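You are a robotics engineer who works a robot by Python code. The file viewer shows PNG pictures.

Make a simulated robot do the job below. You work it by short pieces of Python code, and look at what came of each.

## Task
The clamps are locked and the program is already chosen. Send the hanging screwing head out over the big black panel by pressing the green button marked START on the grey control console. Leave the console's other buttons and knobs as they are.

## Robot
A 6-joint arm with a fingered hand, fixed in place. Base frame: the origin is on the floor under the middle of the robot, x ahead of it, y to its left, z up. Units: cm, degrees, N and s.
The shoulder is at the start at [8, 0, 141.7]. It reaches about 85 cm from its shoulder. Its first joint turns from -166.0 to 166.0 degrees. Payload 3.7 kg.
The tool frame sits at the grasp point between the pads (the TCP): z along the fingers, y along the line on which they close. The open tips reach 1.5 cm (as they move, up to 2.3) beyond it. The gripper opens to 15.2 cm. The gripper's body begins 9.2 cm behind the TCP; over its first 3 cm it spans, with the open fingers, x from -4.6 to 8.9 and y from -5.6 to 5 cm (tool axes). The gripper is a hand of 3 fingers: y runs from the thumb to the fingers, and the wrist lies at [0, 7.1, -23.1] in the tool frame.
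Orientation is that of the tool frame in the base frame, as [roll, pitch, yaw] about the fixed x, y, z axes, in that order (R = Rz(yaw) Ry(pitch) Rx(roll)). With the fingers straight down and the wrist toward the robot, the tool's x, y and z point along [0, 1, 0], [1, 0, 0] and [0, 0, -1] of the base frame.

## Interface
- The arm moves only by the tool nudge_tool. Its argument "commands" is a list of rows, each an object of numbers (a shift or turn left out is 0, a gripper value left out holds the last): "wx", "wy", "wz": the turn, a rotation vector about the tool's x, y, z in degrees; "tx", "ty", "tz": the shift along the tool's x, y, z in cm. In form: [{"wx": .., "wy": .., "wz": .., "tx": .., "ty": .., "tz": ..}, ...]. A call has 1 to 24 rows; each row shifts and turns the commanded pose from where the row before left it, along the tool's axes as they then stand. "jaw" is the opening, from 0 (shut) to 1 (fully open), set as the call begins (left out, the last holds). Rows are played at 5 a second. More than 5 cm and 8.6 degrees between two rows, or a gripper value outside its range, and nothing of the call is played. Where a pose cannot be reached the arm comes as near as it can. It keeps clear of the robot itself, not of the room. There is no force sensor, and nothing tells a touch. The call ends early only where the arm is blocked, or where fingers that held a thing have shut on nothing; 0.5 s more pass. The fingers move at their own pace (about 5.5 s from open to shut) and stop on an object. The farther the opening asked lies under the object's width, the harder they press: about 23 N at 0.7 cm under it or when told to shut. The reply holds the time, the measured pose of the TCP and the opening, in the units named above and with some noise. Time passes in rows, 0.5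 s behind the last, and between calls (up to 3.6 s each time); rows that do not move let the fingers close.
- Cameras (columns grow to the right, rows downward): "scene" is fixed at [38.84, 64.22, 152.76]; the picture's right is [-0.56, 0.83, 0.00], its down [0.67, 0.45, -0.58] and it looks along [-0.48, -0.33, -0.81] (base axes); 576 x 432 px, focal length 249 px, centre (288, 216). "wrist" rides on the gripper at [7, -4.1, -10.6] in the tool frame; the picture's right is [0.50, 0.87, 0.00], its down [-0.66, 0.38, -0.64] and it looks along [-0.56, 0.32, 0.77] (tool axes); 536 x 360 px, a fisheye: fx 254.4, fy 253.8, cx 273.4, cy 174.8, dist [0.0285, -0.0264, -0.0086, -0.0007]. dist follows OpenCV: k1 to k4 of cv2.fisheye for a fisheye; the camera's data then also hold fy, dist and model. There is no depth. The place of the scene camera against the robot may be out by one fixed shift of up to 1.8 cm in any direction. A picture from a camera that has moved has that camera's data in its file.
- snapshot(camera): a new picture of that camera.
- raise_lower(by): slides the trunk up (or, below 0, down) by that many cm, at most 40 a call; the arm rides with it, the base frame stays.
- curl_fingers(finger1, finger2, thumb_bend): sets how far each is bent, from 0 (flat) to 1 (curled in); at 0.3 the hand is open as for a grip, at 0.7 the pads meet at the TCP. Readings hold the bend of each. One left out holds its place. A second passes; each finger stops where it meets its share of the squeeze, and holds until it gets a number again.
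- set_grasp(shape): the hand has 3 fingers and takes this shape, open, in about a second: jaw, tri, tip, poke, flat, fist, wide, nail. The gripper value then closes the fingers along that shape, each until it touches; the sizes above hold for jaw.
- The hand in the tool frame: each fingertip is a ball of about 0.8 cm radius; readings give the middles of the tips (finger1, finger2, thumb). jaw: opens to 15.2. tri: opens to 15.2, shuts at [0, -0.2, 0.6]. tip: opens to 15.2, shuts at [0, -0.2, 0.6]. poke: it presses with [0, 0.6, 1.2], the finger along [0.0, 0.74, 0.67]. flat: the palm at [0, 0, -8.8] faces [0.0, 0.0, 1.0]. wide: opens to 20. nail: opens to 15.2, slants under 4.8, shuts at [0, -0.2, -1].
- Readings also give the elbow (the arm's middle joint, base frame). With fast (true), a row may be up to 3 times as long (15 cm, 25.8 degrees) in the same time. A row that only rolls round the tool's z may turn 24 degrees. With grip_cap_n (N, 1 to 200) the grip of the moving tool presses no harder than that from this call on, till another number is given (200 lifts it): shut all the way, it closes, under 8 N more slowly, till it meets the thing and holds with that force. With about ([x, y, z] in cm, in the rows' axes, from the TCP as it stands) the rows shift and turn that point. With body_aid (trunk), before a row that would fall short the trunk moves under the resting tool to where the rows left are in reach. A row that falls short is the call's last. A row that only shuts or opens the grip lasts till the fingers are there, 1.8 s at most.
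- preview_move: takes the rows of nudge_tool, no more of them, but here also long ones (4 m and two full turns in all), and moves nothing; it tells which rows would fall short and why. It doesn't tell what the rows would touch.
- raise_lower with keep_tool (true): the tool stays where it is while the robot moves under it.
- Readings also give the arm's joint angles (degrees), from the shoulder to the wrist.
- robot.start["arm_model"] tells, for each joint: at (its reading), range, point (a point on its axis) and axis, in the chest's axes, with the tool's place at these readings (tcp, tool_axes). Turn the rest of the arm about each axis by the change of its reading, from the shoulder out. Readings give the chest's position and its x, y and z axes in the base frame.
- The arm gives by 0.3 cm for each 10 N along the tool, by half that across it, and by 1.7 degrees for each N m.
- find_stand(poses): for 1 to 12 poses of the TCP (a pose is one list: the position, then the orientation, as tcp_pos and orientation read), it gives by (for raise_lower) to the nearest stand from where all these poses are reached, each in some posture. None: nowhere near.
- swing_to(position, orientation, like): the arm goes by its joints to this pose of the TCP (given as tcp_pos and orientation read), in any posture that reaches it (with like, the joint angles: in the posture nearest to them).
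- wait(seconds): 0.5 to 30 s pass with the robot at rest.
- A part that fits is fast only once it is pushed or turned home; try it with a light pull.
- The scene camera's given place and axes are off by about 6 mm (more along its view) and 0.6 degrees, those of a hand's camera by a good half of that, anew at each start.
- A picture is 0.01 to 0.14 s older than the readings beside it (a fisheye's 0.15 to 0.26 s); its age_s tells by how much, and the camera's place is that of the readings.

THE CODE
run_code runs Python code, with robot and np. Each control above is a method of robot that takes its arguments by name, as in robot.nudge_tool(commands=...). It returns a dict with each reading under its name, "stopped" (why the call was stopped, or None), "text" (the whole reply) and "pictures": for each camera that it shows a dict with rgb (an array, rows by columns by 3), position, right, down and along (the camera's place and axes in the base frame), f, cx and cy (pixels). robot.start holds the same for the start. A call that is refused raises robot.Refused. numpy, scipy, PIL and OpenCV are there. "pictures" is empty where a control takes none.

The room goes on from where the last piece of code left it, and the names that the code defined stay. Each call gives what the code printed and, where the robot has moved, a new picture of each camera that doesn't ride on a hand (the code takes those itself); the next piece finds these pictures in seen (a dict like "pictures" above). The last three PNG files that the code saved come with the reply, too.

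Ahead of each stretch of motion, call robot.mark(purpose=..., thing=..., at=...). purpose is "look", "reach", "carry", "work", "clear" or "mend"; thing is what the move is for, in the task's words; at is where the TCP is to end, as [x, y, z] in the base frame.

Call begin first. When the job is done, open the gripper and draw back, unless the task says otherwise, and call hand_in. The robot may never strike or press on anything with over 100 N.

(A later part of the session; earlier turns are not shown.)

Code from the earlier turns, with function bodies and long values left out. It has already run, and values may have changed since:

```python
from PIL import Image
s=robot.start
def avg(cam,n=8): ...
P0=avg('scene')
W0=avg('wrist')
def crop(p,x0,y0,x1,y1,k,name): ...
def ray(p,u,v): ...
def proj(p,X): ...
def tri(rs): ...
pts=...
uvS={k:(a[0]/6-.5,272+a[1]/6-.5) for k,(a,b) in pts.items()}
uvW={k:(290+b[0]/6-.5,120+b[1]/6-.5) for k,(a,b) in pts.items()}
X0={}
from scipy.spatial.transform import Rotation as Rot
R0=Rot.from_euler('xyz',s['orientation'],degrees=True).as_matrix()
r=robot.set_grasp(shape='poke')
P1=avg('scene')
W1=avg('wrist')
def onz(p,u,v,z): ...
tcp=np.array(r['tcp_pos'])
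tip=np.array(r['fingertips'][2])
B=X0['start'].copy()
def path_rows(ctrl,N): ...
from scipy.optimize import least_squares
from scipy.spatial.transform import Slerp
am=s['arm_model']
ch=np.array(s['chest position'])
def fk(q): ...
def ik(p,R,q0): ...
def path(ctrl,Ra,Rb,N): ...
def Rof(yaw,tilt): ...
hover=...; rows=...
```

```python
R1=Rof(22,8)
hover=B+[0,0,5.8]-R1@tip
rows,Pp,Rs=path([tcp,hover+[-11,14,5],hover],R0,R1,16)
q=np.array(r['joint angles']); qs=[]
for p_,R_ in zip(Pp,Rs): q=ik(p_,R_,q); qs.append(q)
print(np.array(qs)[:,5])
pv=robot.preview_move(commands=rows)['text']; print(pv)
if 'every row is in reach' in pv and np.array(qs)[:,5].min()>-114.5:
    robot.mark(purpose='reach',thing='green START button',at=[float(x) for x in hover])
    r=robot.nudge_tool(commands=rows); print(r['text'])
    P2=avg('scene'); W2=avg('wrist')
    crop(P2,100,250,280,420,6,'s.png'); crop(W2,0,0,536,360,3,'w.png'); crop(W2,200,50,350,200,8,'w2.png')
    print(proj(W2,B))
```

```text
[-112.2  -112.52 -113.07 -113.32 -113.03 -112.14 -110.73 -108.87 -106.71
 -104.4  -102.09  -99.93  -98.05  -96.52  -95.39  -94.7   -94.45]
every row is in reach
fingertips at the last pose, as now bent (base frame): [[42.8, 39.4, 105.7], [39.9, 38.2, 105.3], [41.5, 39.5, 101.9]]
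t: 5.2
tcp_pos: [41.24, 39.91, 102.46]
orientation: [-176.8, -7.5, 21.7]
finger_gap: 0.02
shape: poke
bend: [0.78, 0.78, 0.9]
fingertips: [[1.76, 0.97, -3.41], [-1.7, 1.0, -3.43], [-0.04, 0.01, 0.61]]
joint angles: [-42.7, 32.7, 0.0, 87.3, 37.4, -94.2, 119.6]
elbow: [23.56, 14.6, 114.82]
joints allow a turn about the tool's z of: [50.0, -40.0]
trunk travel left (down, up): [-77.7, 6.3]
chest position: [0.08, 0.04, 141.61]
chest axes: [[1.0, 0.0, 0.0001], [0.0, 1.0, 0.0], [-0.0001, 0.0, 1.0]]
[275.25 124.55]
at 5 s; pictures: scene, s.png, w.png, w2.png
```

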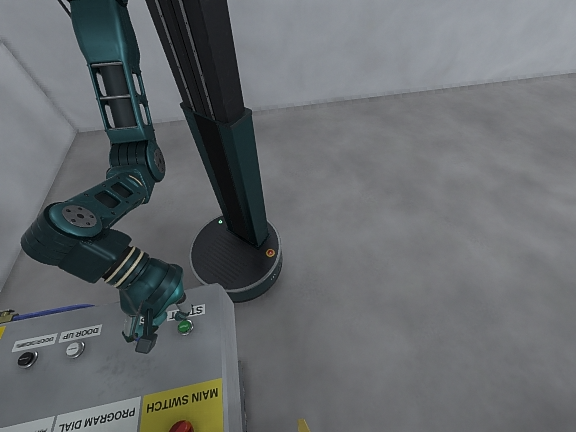

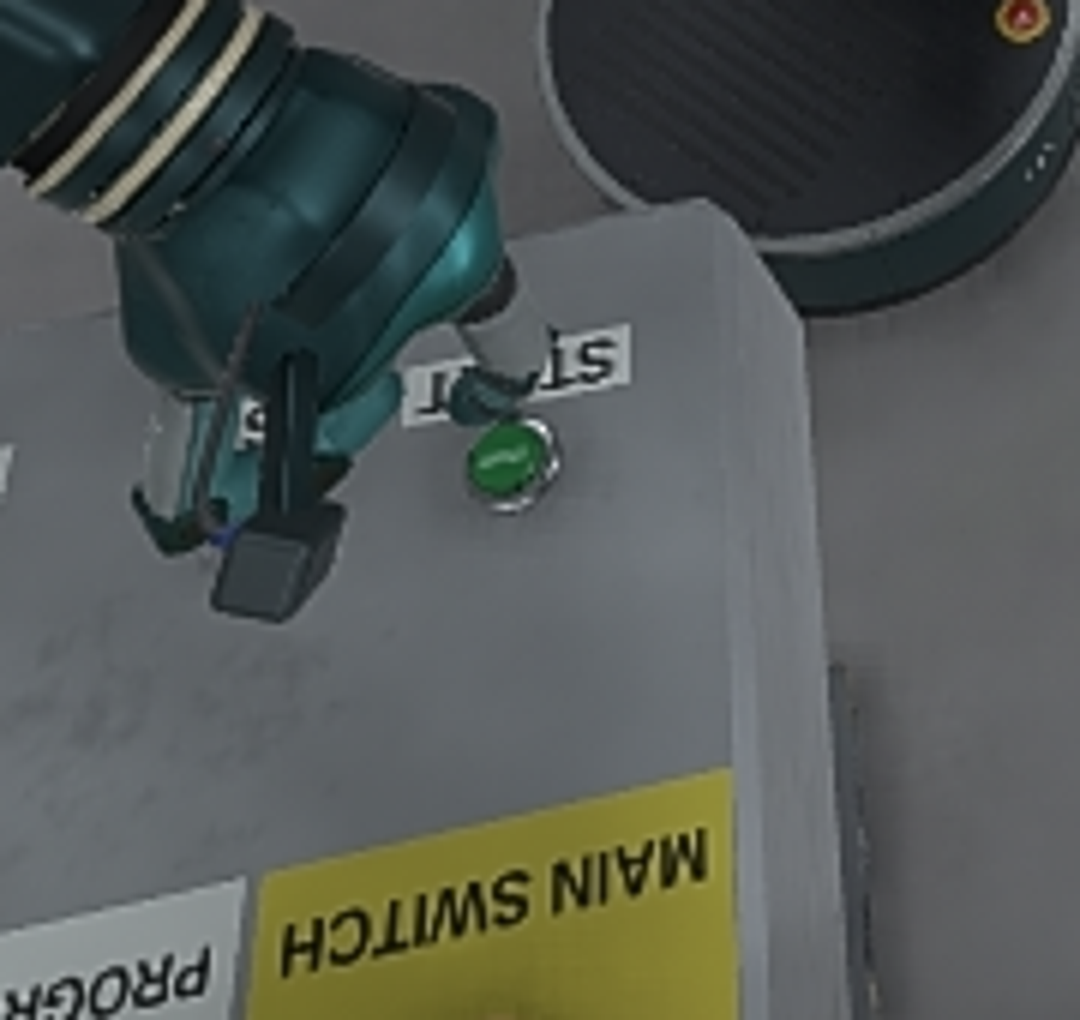

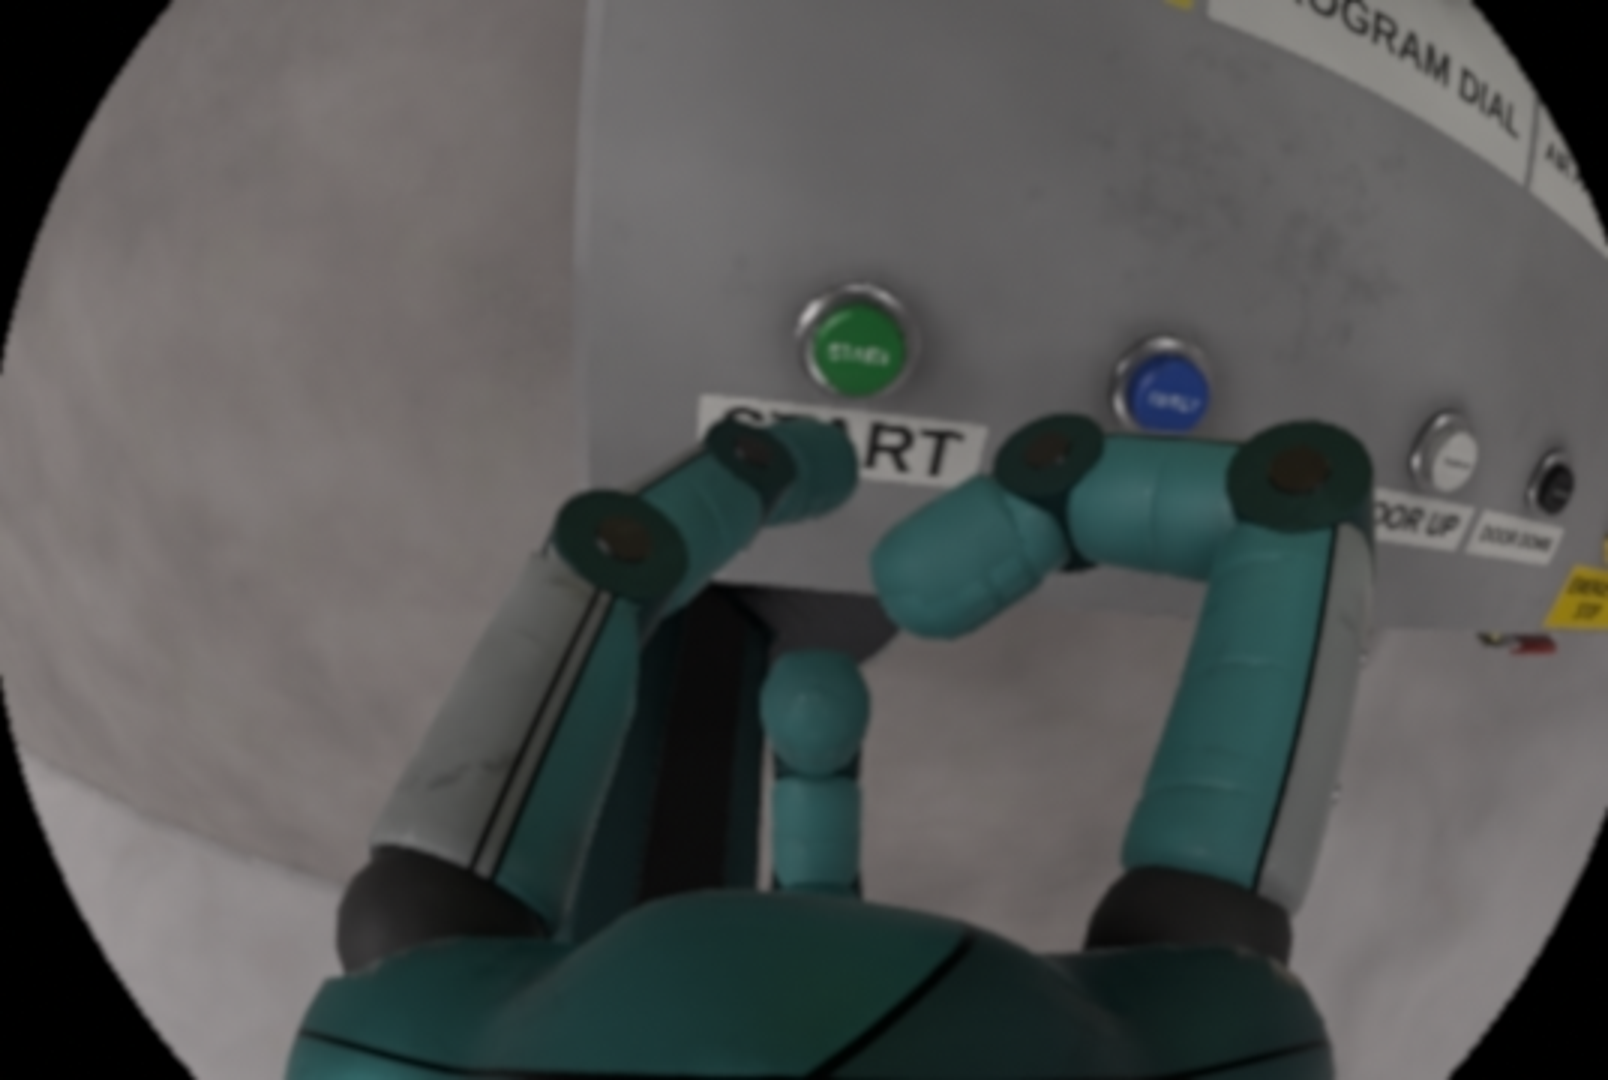

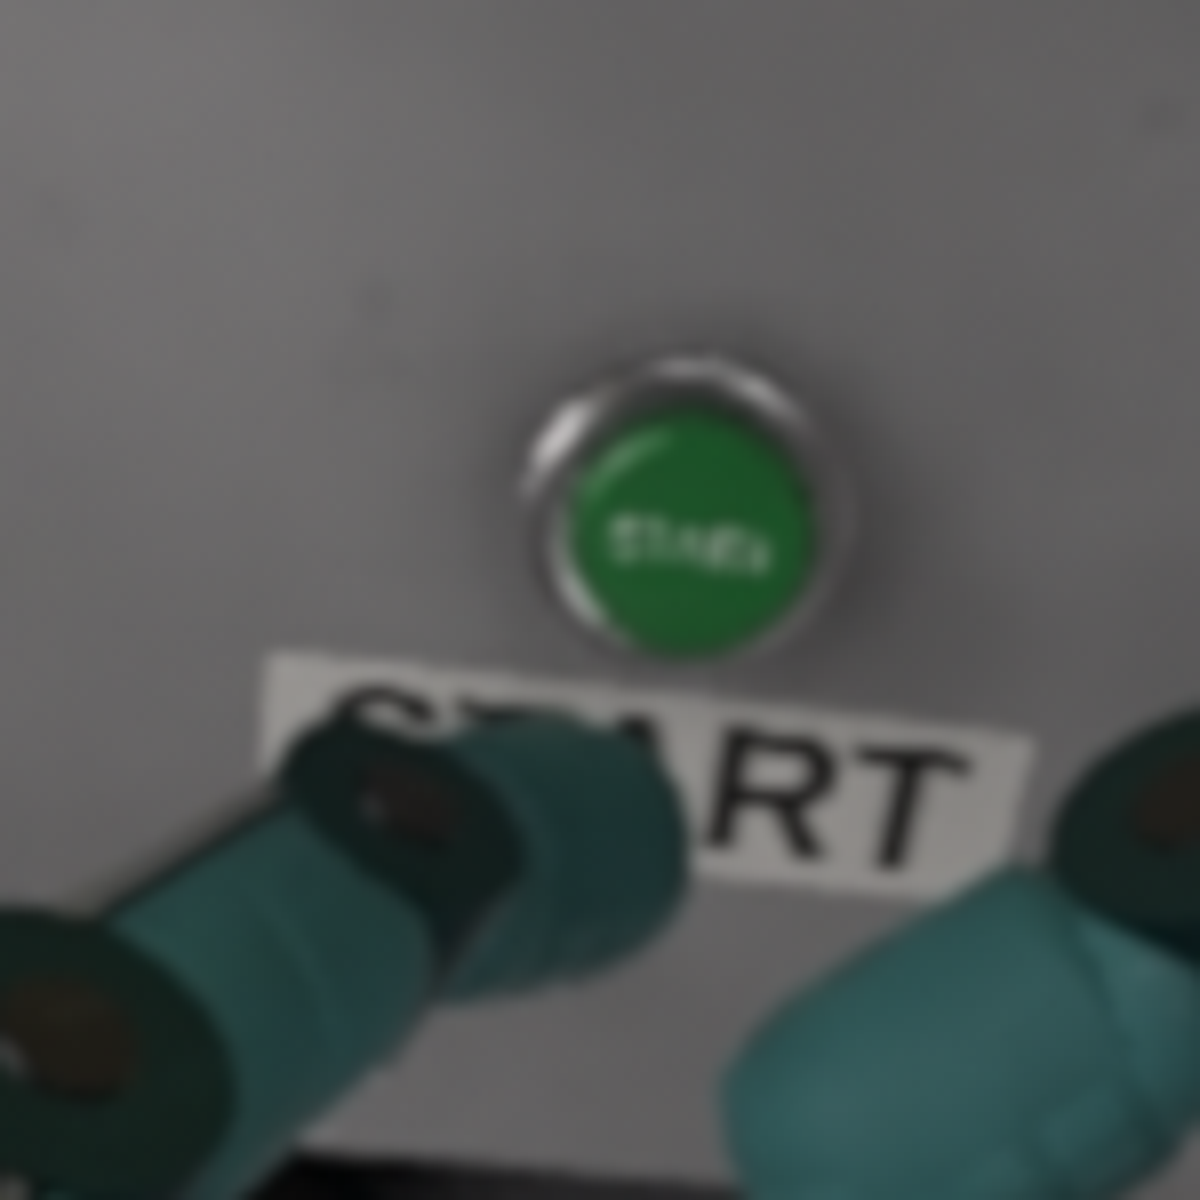

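```python
w2={'start':(858.4,354),'reset':(1173,400),'up':(1457,463),'down':(1560,491),'S_tl':(699.5,393.5),'S_tr':(987.5,427),'D_br':(1551,565),'D_tr':(1563,528),'Y_r':(1191,10)}
uv2={k:(a/3-.5,b/3-.5) for k,(a,b) in w2.items()}
for k in uv2:
    print(k,'ww',*tri([ray(W0,*uvW[k]),ray(W2,*uv2[k])]))
tcp2=np.array(r['tcp_pos']); R2=Rot.from_euler('xyz',r['orientation'],degrees=True).as_matrix(); ft2=np.array(r['fingertips'])
print([ (proj(W2,tcp2+R2@t)+.5)*3 for t in ft2])
def pert(p,x):
    M=np.stack([p['right'],p['down'],p['along']],1); q=dict(p); q['position']=p['position']+M@x[:3]
    M2=M@Rot.from_rotvec(np.radians(x[3:6])).as_matrix(); q['right'],q['down'],q['along']=M2.T; return q
keys=list(pts)
tipsW0=[(np.array(s['tcp_pos'])+R0@t) for t in s['fingertips']]
def res(x):
    S_,A_,C_=pert(P0,x[:6]),pert(W0,x[6:12]),pert(W2,x[6:12]); o=[x[:3]/1.0,x[3:6]/.5,x[6:9]/.3,x[9:12]/.3]
    for i,k in enumerate(keys):
        X=x[12+3*i:15+3*i]; o+=[(proj(S_,X)-uvS[k])/.5,(proj(A_,X)-uvW[k])/.6]
        if k in uv2:o.append((proj(C_,X)-uv2[k])/.7)
    o.append((proj(C_,tcp2+R2@ft2[1])-(np.array([816,703])/3-.5))/2)
    o.append((proj(C_,tcp2+R2@ft2[0])-(np.array([940,566])/3-.5))/2)
    o.append((proj(S_,tipsW0[0])-(np.array([986,569])/2.5-.5))/1.5)
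    o.append((proj(S_,tipsW0[1])-(np.array([770,467])/2.5-.5))/1.5)
    return np.concatenate(o)
sol=least_squares(res,np.r_[np.zeros(12),np.concatenate([X0[k] for k in keys])]); x=sol.x
print(x[:12],sol.cost,res(x)[-8:]); cov=np.linalg.inv(sol.jac.T@sol.jac); print(np.sqrt(np.diag(cov))[12:15])
for i,k in enumerate(keys): print(k,x[12+3*i:15+3*i])
print('tip',tcp2+R2@ft2[2])
```

```text
start ww [42.34 39.27 95.28] [0.03, 0.03]
reset ww [48.8  32.73 95.13] [0.03, 0.03]
up ww [58.07 23.47 95.26] [0.09, 0.09]
down ww [64.7  16.77 94.82] [0.21, 0.21]
S_tl ww [38.06 40.79 94.4 ] [0.01, 0.01]
S_tr ww [43.83 35.01 94.46] [0.04, 0.04]
D_br ww [64.28 11.6  94.42] [0.25, 0.25]
D_tr ww [65.37 13.38 94.52] [0.09, 0.09]
Y_r ww [55.18 41.67 94.36] [0.02, 0.02]
[array([936.97, 593.03]), array([810.65, 725.95]), array([810.43, 478.14])]
[-0.05  0.95  0.06 -0.11 -0.18  0.52 -0.08  0.27 -0.27 -0.19 -0.01 -0.08] 7.21358268126629 [-0.1   0.02 -0.05  0.51  0.44  0.49  1.06  0.19]
[0.09 0.12 0.25]
start [42.22 39.28 95.92]
reset [48.58 32.87 95.85]
up [57.78 23.66 95.96]
down [64.1  17.26 95.76]
S_bl [36.34 39.27 95.05]
S_tl [37.95 40.76 94.99]
S_br [42.18 33.43 94.96]
S_tr [43.67 35.03 95.12]
R_br [48.44 27.18 95.14]
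R_tr [49.97 28.7  95.18]
U_bl [51.82 23.82 95.06]
U_tl [53.28 25.35 95.12]
D_br [63.92 11.84 95.2 ]
D_tr [65.39 13.13 94.92]
Y_l [44.69 52.   95.05]
Y_r [54.89 41.69 95.  ]
tip [ 41.27  39.95 101.85]
at 5 s; pictures: none, as the robot has not moved
```

```python
B=np.array([42.25,39.3,95.8])
def line_rows(ds,R): return [dict(zip(('tx','ty','tz'),map(float,R.T@np.array(d)))) for d in ds]
tp=tcp2+R2@ft2[2]; goal=B+[0,0,0.8-0.9]; D=goal-tp
fz=np.array([.14,.24,.22,.15,.10,.07,.05,.03]); fxy=np.array([.3,.4,.25,.05,0,0,0,0])
rows=line_rows([[D[0]*a,D[1]*a,D[2]*b] for a,b in zip(fxy,fz)],R1)
robot.mark(purpose='work',thing='green START button',at=[float(v) for v in tcp2+D])
r=robot.nudge_tool(commands=rows); print(r['text']); print('aim',tcp2+D)
def tipw(r): return np.array(r['tcp_pos'])+Rot.from_euler('xyz',r['orientation'],degrees=True).as_matrix()@r['fingertips'][2]
print(tipw(r),goal)
P3=avg('scene',1); W3=avg('wrist',1)
crop(P3,140,290,230,370,12,'s.png'); crop(W3,0,0,536,360,3,'w.png'); crop(W3,200,80,350,230,8,'w2.png')
```

```text
t: 7.3
tcp_pos: [42.29, 39.7, 97.16]
orientation: [-176.4, -8.2, 21.8]
finger_gap: 0.02
shape: poke
bend: [0.78, 0.78, 0.9]
fingertips: [[1.76, 0.97, -3.41], [-1.7, 1.0, -3.43], [-0.01, 0.18, 0.33]]
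joint angles: [-41.4, 30.6, 0.0, 78.7, 38.1, -85.8, 111.7]
elbow: [23.37, 13.68, 114.19]
joints allow a turn about the tool's z of: [50.0, -70.0]
trunk travel left (down, up): [-77.7, 6.3]
chest position: [-0.25, 0.01, 141.69]
chest axes: [[1.0, 0.0003, 0.0019], [-0.0003, 1.0, 0.0007], [-0.0019, -0.0007, 1.0]]
aim [42.22 39.26 96.31]
[42.38 39.57 96.82] [42.25 39.3  95.7 ]
at 8 s; pictures: scene, s.png, w.png, w2.png
```

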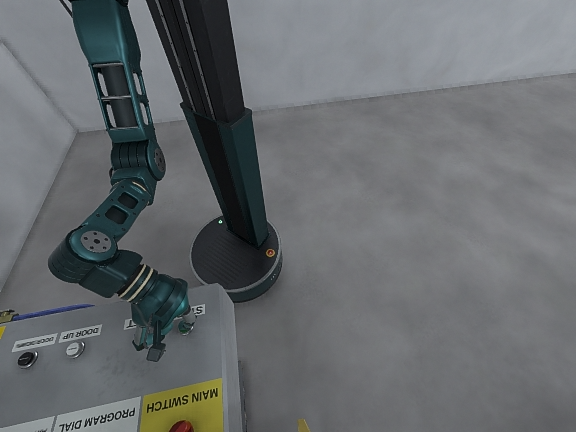

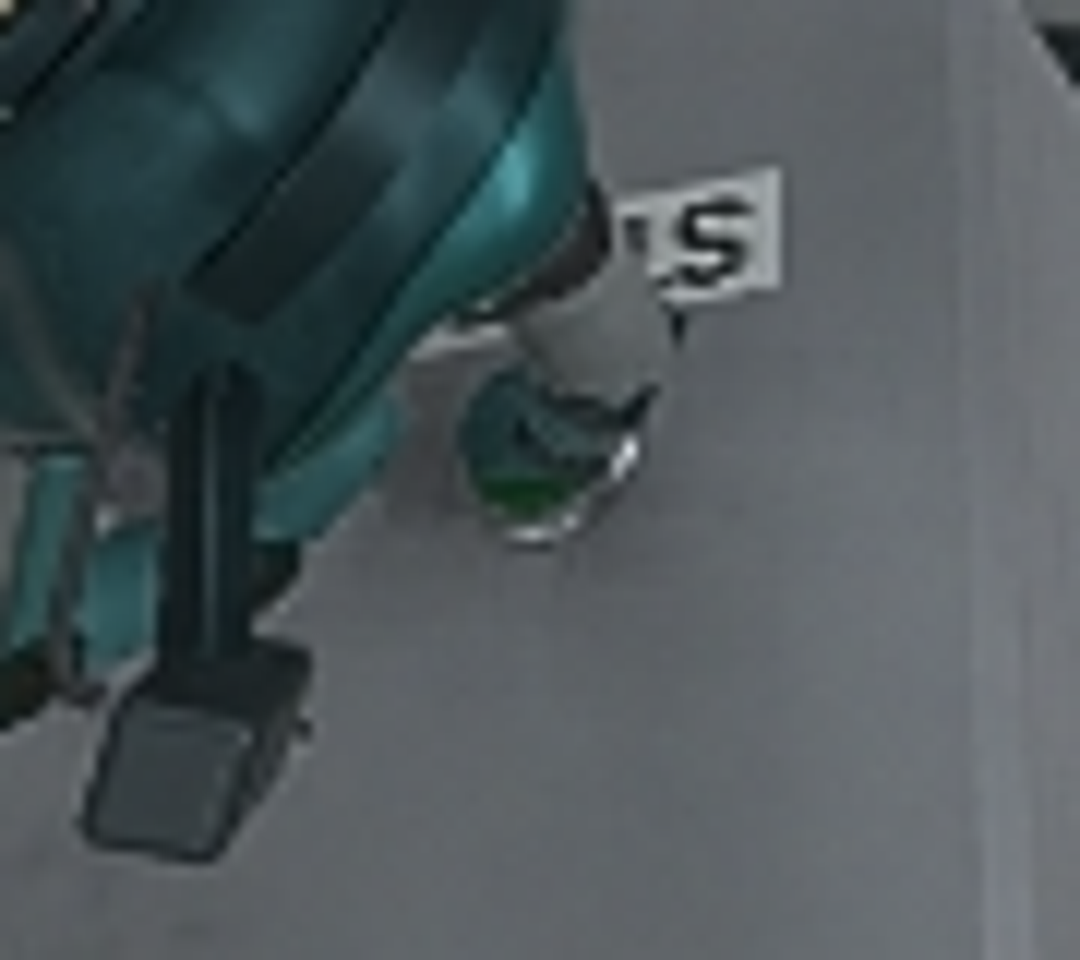

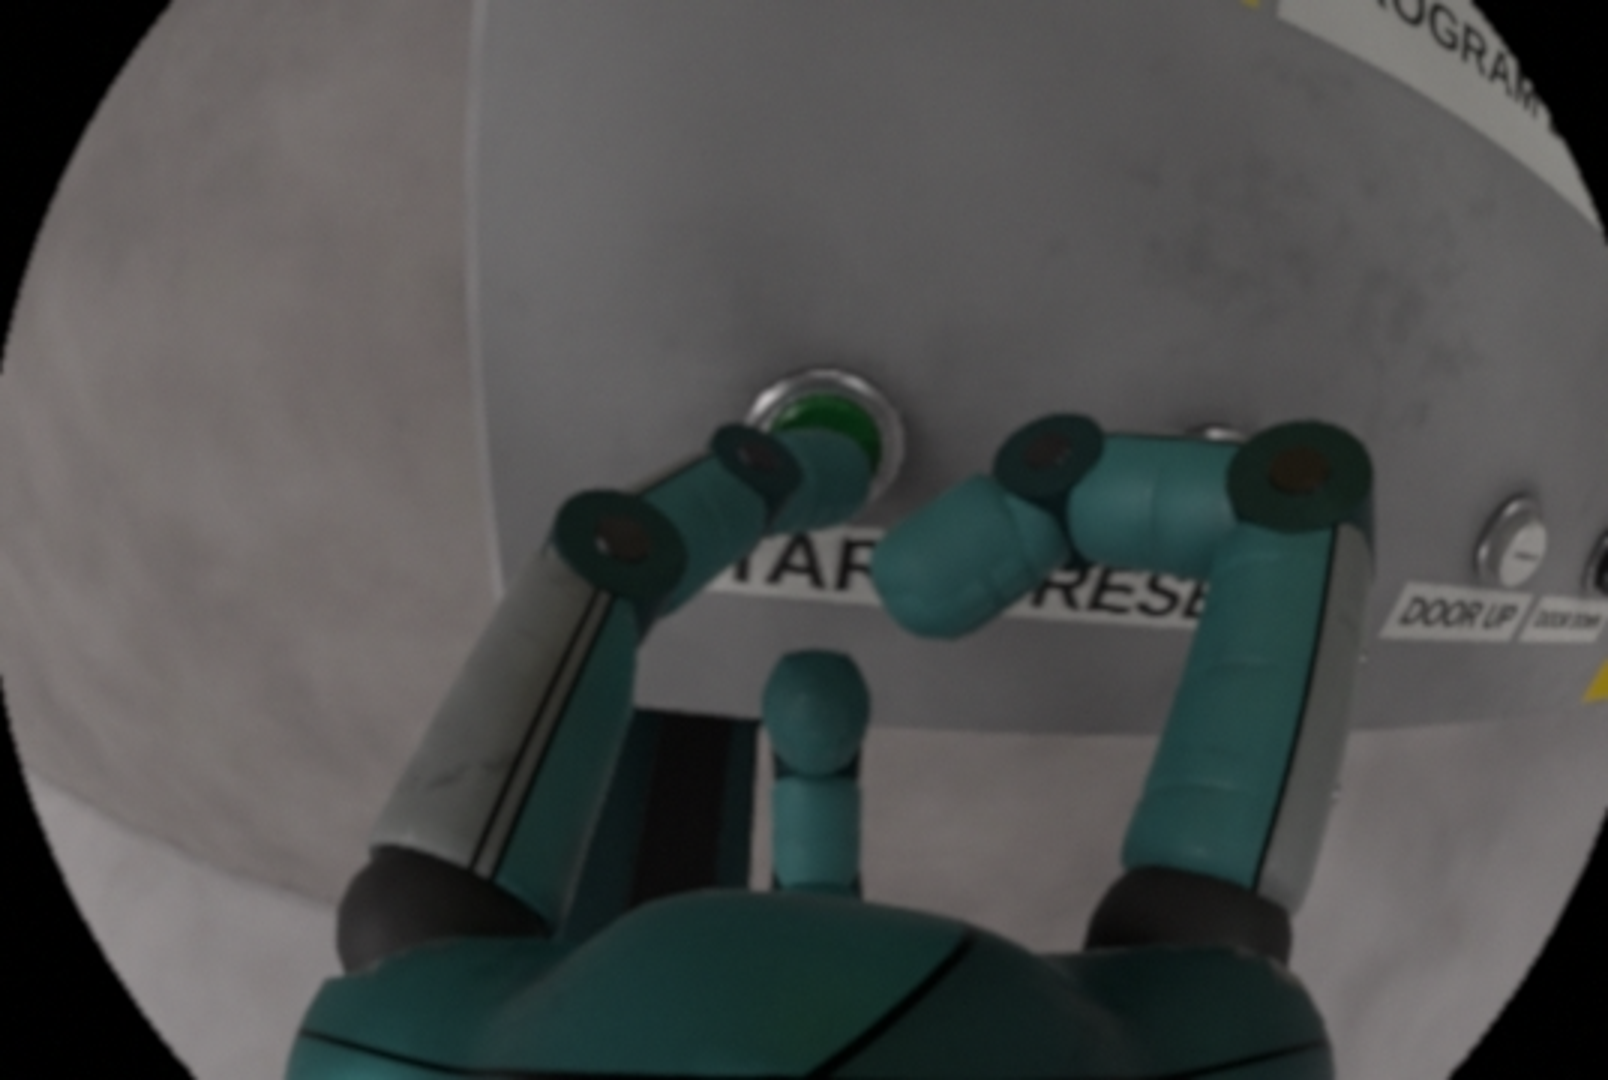

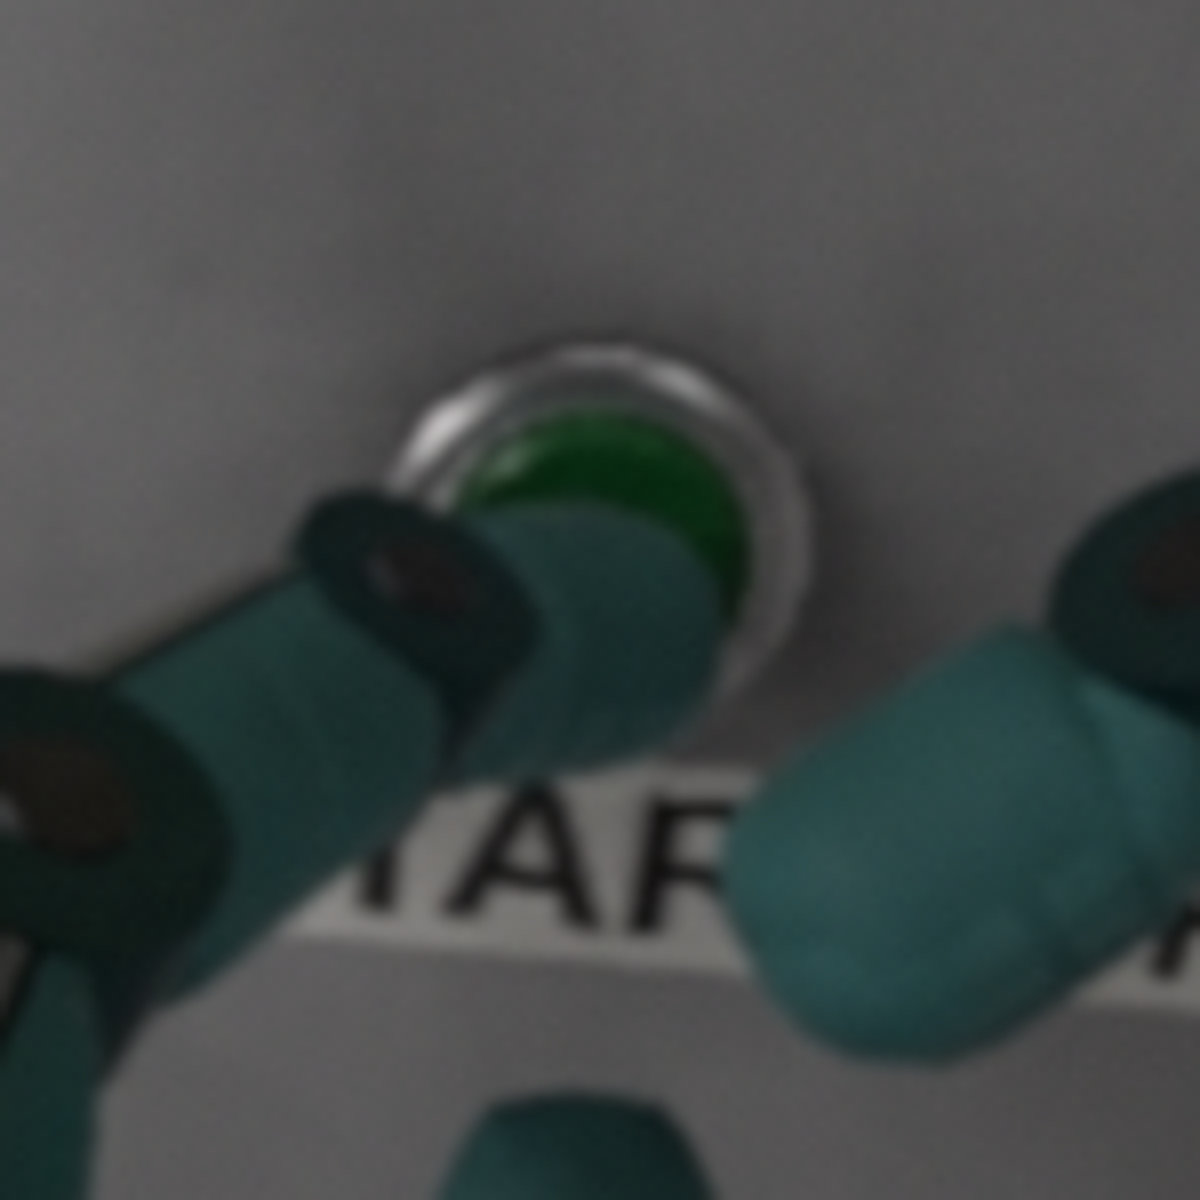

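```python
P3=avg('scene',4); W3=avg('wrist',4)
crop(W3,380,0,536,260,5,'w.png')
a=Image.fromarray(P2['rgb'][312:342,170:200]).resize((600,600),Image.BICUBIC); b=Image.fromarray(P3['rgb'][312:342,170:200]).resize((600,600),Image.BICUBIC)
Image.fromarray(np.hstack([a,b])).save('s.png')
w3={'up':(1526,555),'U_bl':(1378,637),'U_tl':(1410,582),'Y_r':(1258,8)}
C3=pert(W3,x[6:12]); C2=pert(W2,x[6:12]); S_=pert(P0,x[:6])
for k,(a,b) in w3.items(): print(k,(proj(C3,x[12+3*keys.index(k):][:3])+.5)*3,(a,b),tri([ray(C3,a/3-.5,b/3-.5),ray(S_,*uvS[k])]))
print('riser top corner ray',ray(W1,1050/2,455/2),'display',ray(W1,915/2,515/2))
print(W3['position'],W3['along'],W3['right'])
```

```text
up [1525.8   545.24] (1526, 555) (array([57.57, 23.87, 96.32]), [0.14, 0.14])
U_bl [1379.14  630.02] (1378, 637) (array([51.69, 23.94, 95.33]), [0.07, 0.07])
U_tl [1409.7   574.66] (1410, 582) (array([53.12, 25.57, 95.5 ]), [0.08, 0.08])
Y_r [1256.69   -3.45] (1258, 8) (array([55.12, 41.4 , 94.33]), [0.08, 0.08])
riser top corner ray (array([  6.06,  66.04, 132.33]), array([ 0.96,  0.01, -0.29])) display (array([  6.06,  66.04, 132.33]), array([ 0.9 , -0.26, -0.35]))
[ 46.07  44.51 109.03] [-0.31 -0.42 -0.86] [ 0.79 -0.62  0.02]
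at 12 s; pictures: w.png, s.png
```

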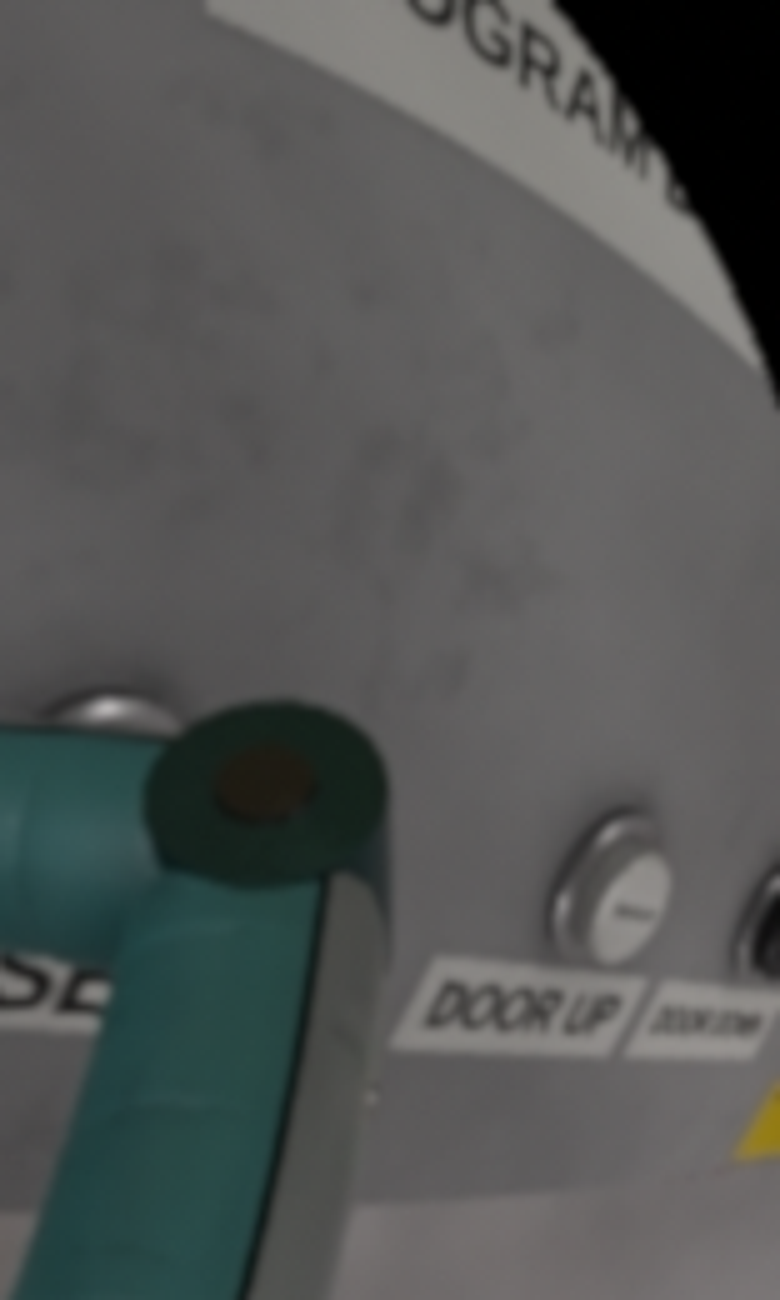

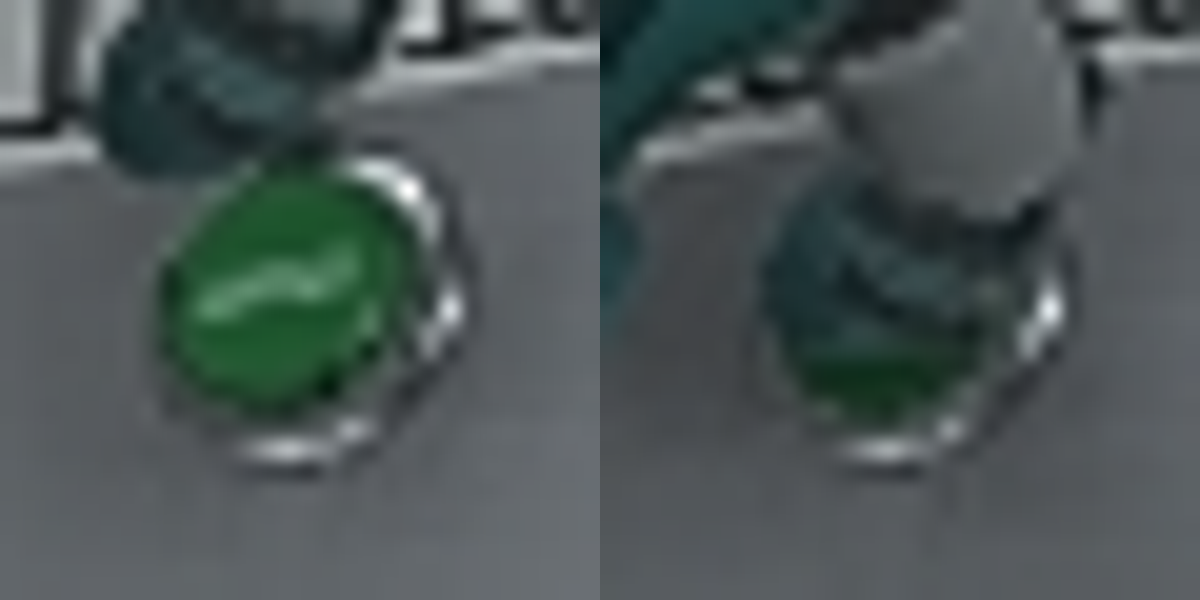

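```python
cmd=tcp2+D
for tilt,end,yaw in((85,[40,38,124],22),(90,[41,39,126],22),(90,[41,39,126],35),(85,[38,40,124],35)):
    R4=Rof(yaw,tilt)
    rows,Pp,Rs=path([cmd,cmd+[0,0,14],end],R1,R4,17)
    q=np.array(r['joint angles']); qs=[]
    for p_,R_ in zip(Pp,Rs): q=ik(p_,R_,q); qs.append(q)
    print(tilt,np.array(qs)[::4].round(0),q,'cam',end+R4@[7,-4.1,-10.6],R4@[-.56,.32,.77])
    print(robot.preview_move(commands=rows)['text'])
```

```text
85 [[-41.  30.  -0.  78.  38. -86. 112.]
 [-41.  24.   0.  94.  39. -85. 111.]
 [-40.  14.   0. 117.  42. -76. 104.]
 [-40.   6.   0. 129.  50. -60.  88.]
 [-40.   3.   0. 131.  60. -50.  72.]] [-40.12   2.47   0.   131.33  60.28 -49.08  71.51] cam [ 32.3   31.77 132.94] [ 0.56  0.45 -0.71]
every row is in reach
fingertips at the last pose, as now bent (base frame): [[38.9, 34.6, 125.4], [37.7, 35.3, 122.3], [40.5, 38.4, 123.9]]
90 [[-41.  30.  -0.  78.  38. -86. 112.]
 [-41.  24.  -0.  95.  39. -85. 111.]
 [-40.  14.   0. 118.  42. -75. 103.]
 [-40.   6.  -0. 128.  52. -57.  84.]
 [-40.   5.  -0. 128.  64. -46.  66.]] [-40.39   4.81   0.   128.32  64.78 -46.04  65.01] cam [ 32.77  32.24 134.05] [ 0.6   0.49 -0.64]
every row is in reach
fingertips at the last pose, as now bent (base frame): [[39.8, 35.5, 127.1], [38.8, 36.4, 124.0], [41.5, 39.5, 126.0]]
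90 [[-41.  30.  -0.  78.  38. -86. 112.]
 [-42.  24.  -0.  95.  38. -86. 110.]
 [-42.  15.   0. 118.  39. -79. 100.]
 [-41.   8.  -0. 129.  48. -65.  80.]
 [-40.   7.   0. 130.  58. -56.  63.]] [-39.46   6.59  -0.   130.14  58.31 -55.82  61.77] cam [ 31.51  33.5  133.61] [ 0.7   0.39 -0.61]
every row is in reach
fingertips at the last pose, as now bent (base frame): [[39.6, 35.7, 127.4], [39.2, 36.1, 124.1], [41.5, 39.5, 125.9]]
85 [[-41.  30.  -0.  78.  38. -86. 112.]
 [-42.  24.  -0.  94.  38. -86. 110.]
 [-42.  15.   0. 117.  39. -80. 101.]
 [-44.   7.  -0. 130.  43. -66.  85.]
 [-45.   4.  -0. 133.  49. -57.  71.]] [-45.3    4.32   0.   133.19  49.2  -56.17  70.1 ] cam [ 29.01  35.   132.5 ] [ 0.66  0.35 -0.67]
every row is in reach
fingertips at the last pose, as now bent (base frame): [[36.6, 36.8, 125.8], [36.0, 37.0, 122.4], [38.5, 40.5, 123.9]]
at 17 s; pictures: scene
```

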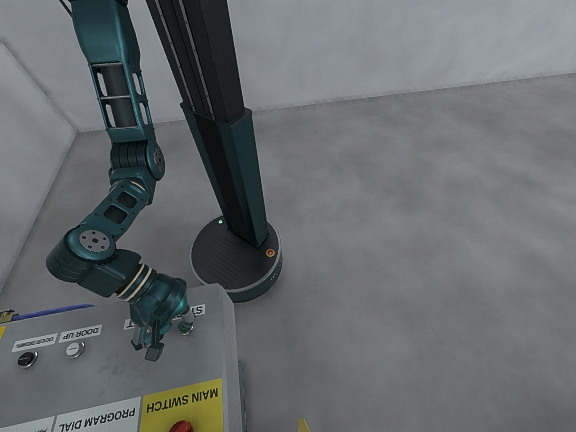

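```python
end=[42,41,127]; R4=Rof(22,100)
rows,Pp,Rs=path([cmd,cmd+[0,0,14],end],R1,R4,18)
pv=robot.preview_move(commands=rows)['text']; print(pv)
if 'every row is in reach' in pv:
    robot.mark(purpose='clear',thing='green START button',at=end)
    r=robot.nudge_tool(commands=rows); print(r['text'])
    W4=avg('wrist',1); crop(W4,0,0,536,360,3,'w.png')
```

```text
every row is in reach
fingertips at the last pose, as now bent (base frame): [[40.7, 37.4, 127.5], [40.1, 38.7, 124.4], [42.5, 41.5, 127.1]]
t: 24.2
tcp_pos: [42.22, 40.96, 127.1]
orientation: [-65.4, -65.2, -67.8]
finger_gap: 0.02
shape: poke
bend: [0.78, 0.78, 0.91]
fingertips: [[1.76, 0.97, -3.41], [-1.7, 1.0, -3.43], [-0.02, 0.0, 0.57]]
joint angles: [-42.0, 6.7, 0.0, 118.3, 82.6, -39.2, 40.0]
elbow: [13.48, 4.8, 108.18]
joints allow a turn about the tool's z of: [50.0, -290.0]
trunk travel left (down, up): [-77.7, 6.3]
chest position: [-0.03, -0.08, 141.71]
chest axes: [[1.0, 0.0, 0.0], [0.0, 1.0, -0.0001], [0.0, 0.0001, 1.0]]
at 24 s; pictures: scene, w.png
```

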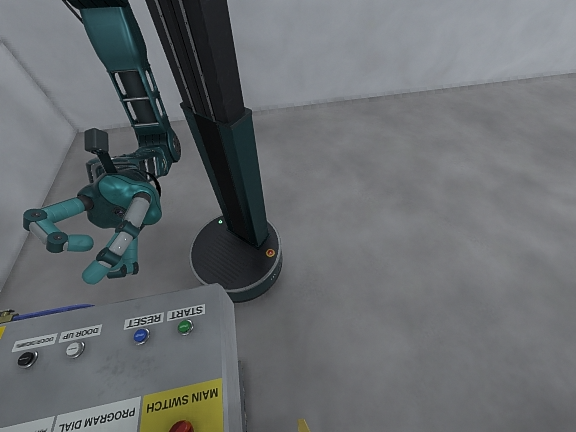

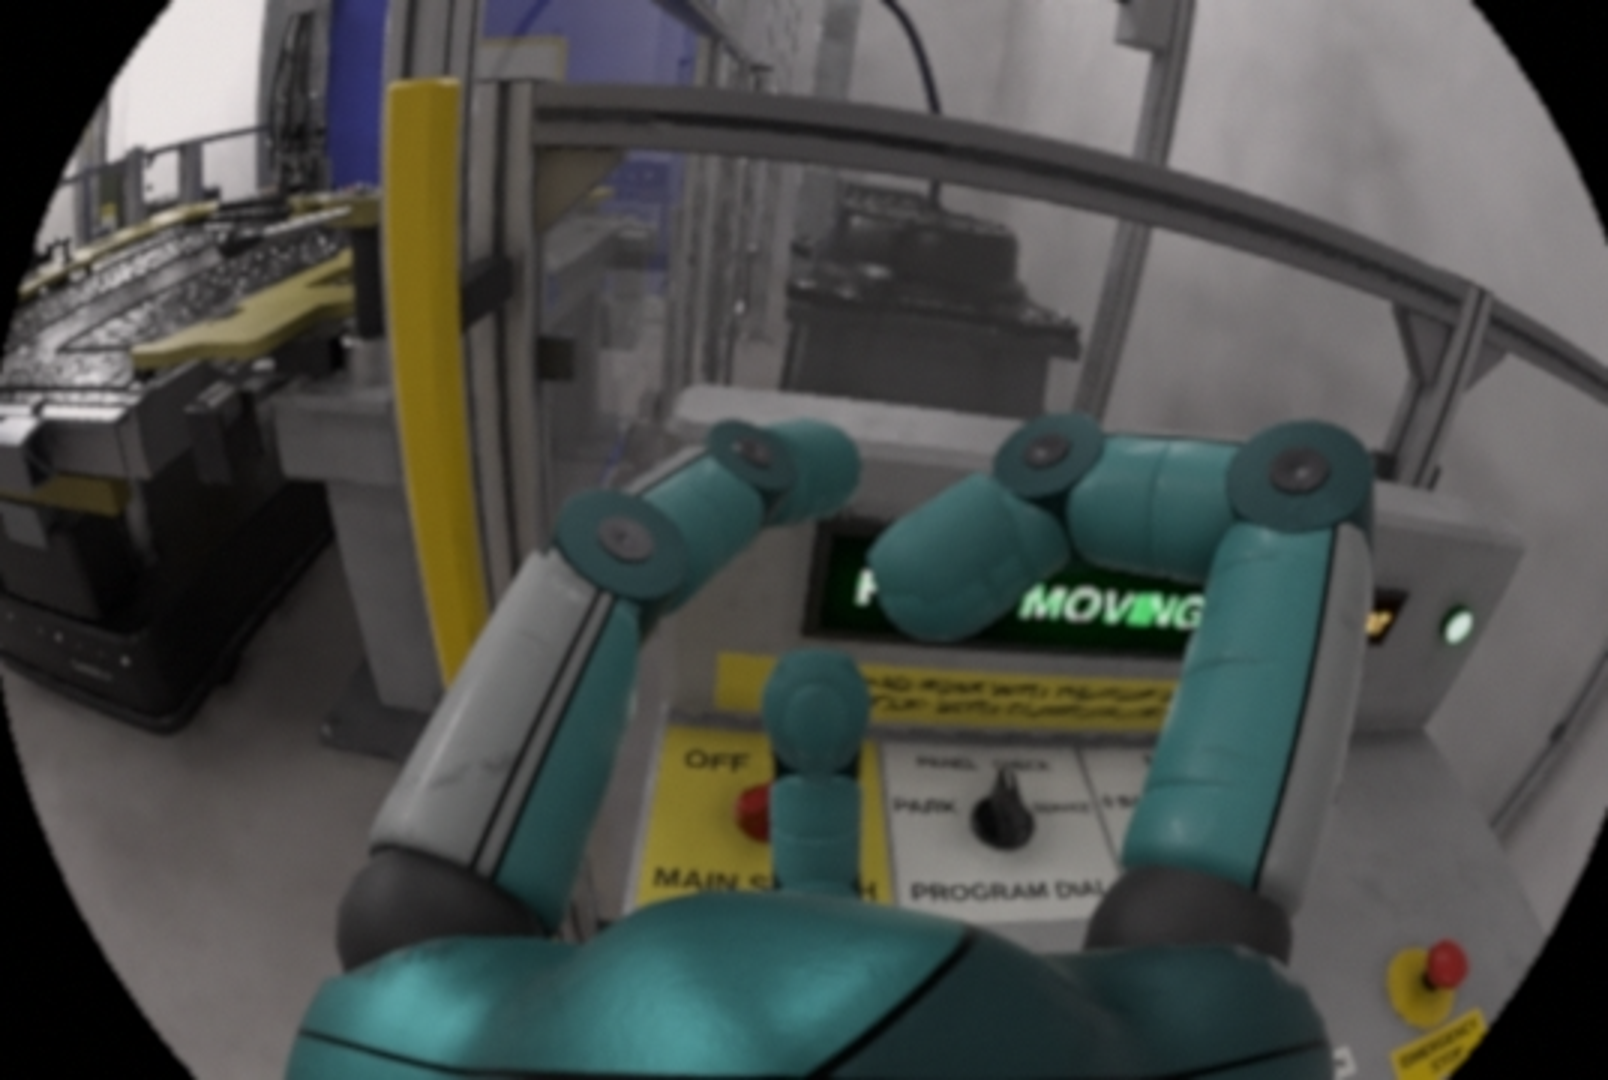

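```python
robot.mark(purpose='clear',thing='green START button',at=end)
r=robot.set_grasp(shape='jaw'); print(r['text'])
W5=avg('wrist',1); crop(W5,0,0,536,360,3,'w.png')
r=robot.wait(seconds=4)
W6=avg('wrist',2); crop(W6,0,0,536,360,3,'w2.png')
```

```text
t: 25.4
tcp_pos: [42.22, 40.95, 127.07]
orientation: [-65.6, -65.3, -67.5]
finger_gap: 15.08
shape: jaw
bend: [0.31, 0.31, 0.3]
fingertips: [[7.21, 4.16, 0.7], [-7.23, 4.14, 0.69], [-0.01, -8.21, 0.74]]
joint angles: [-42.0, 6.7, 0.0, 118.3, 82.6, -39.2, 40.0]
elbow: [13.48, 4.8, 108.18]
trunk travel left (down, up): [-77.7, 6.3]
chest position: [-0.03, -0.09, 141.71]
chest axes: [[1.0, 0.0, 0.0], [0.0, 1.0, -0.0001], [0.0, 0.0001, 1.0]]
at 30 s; pictures: scene, w.png, w2.png
```

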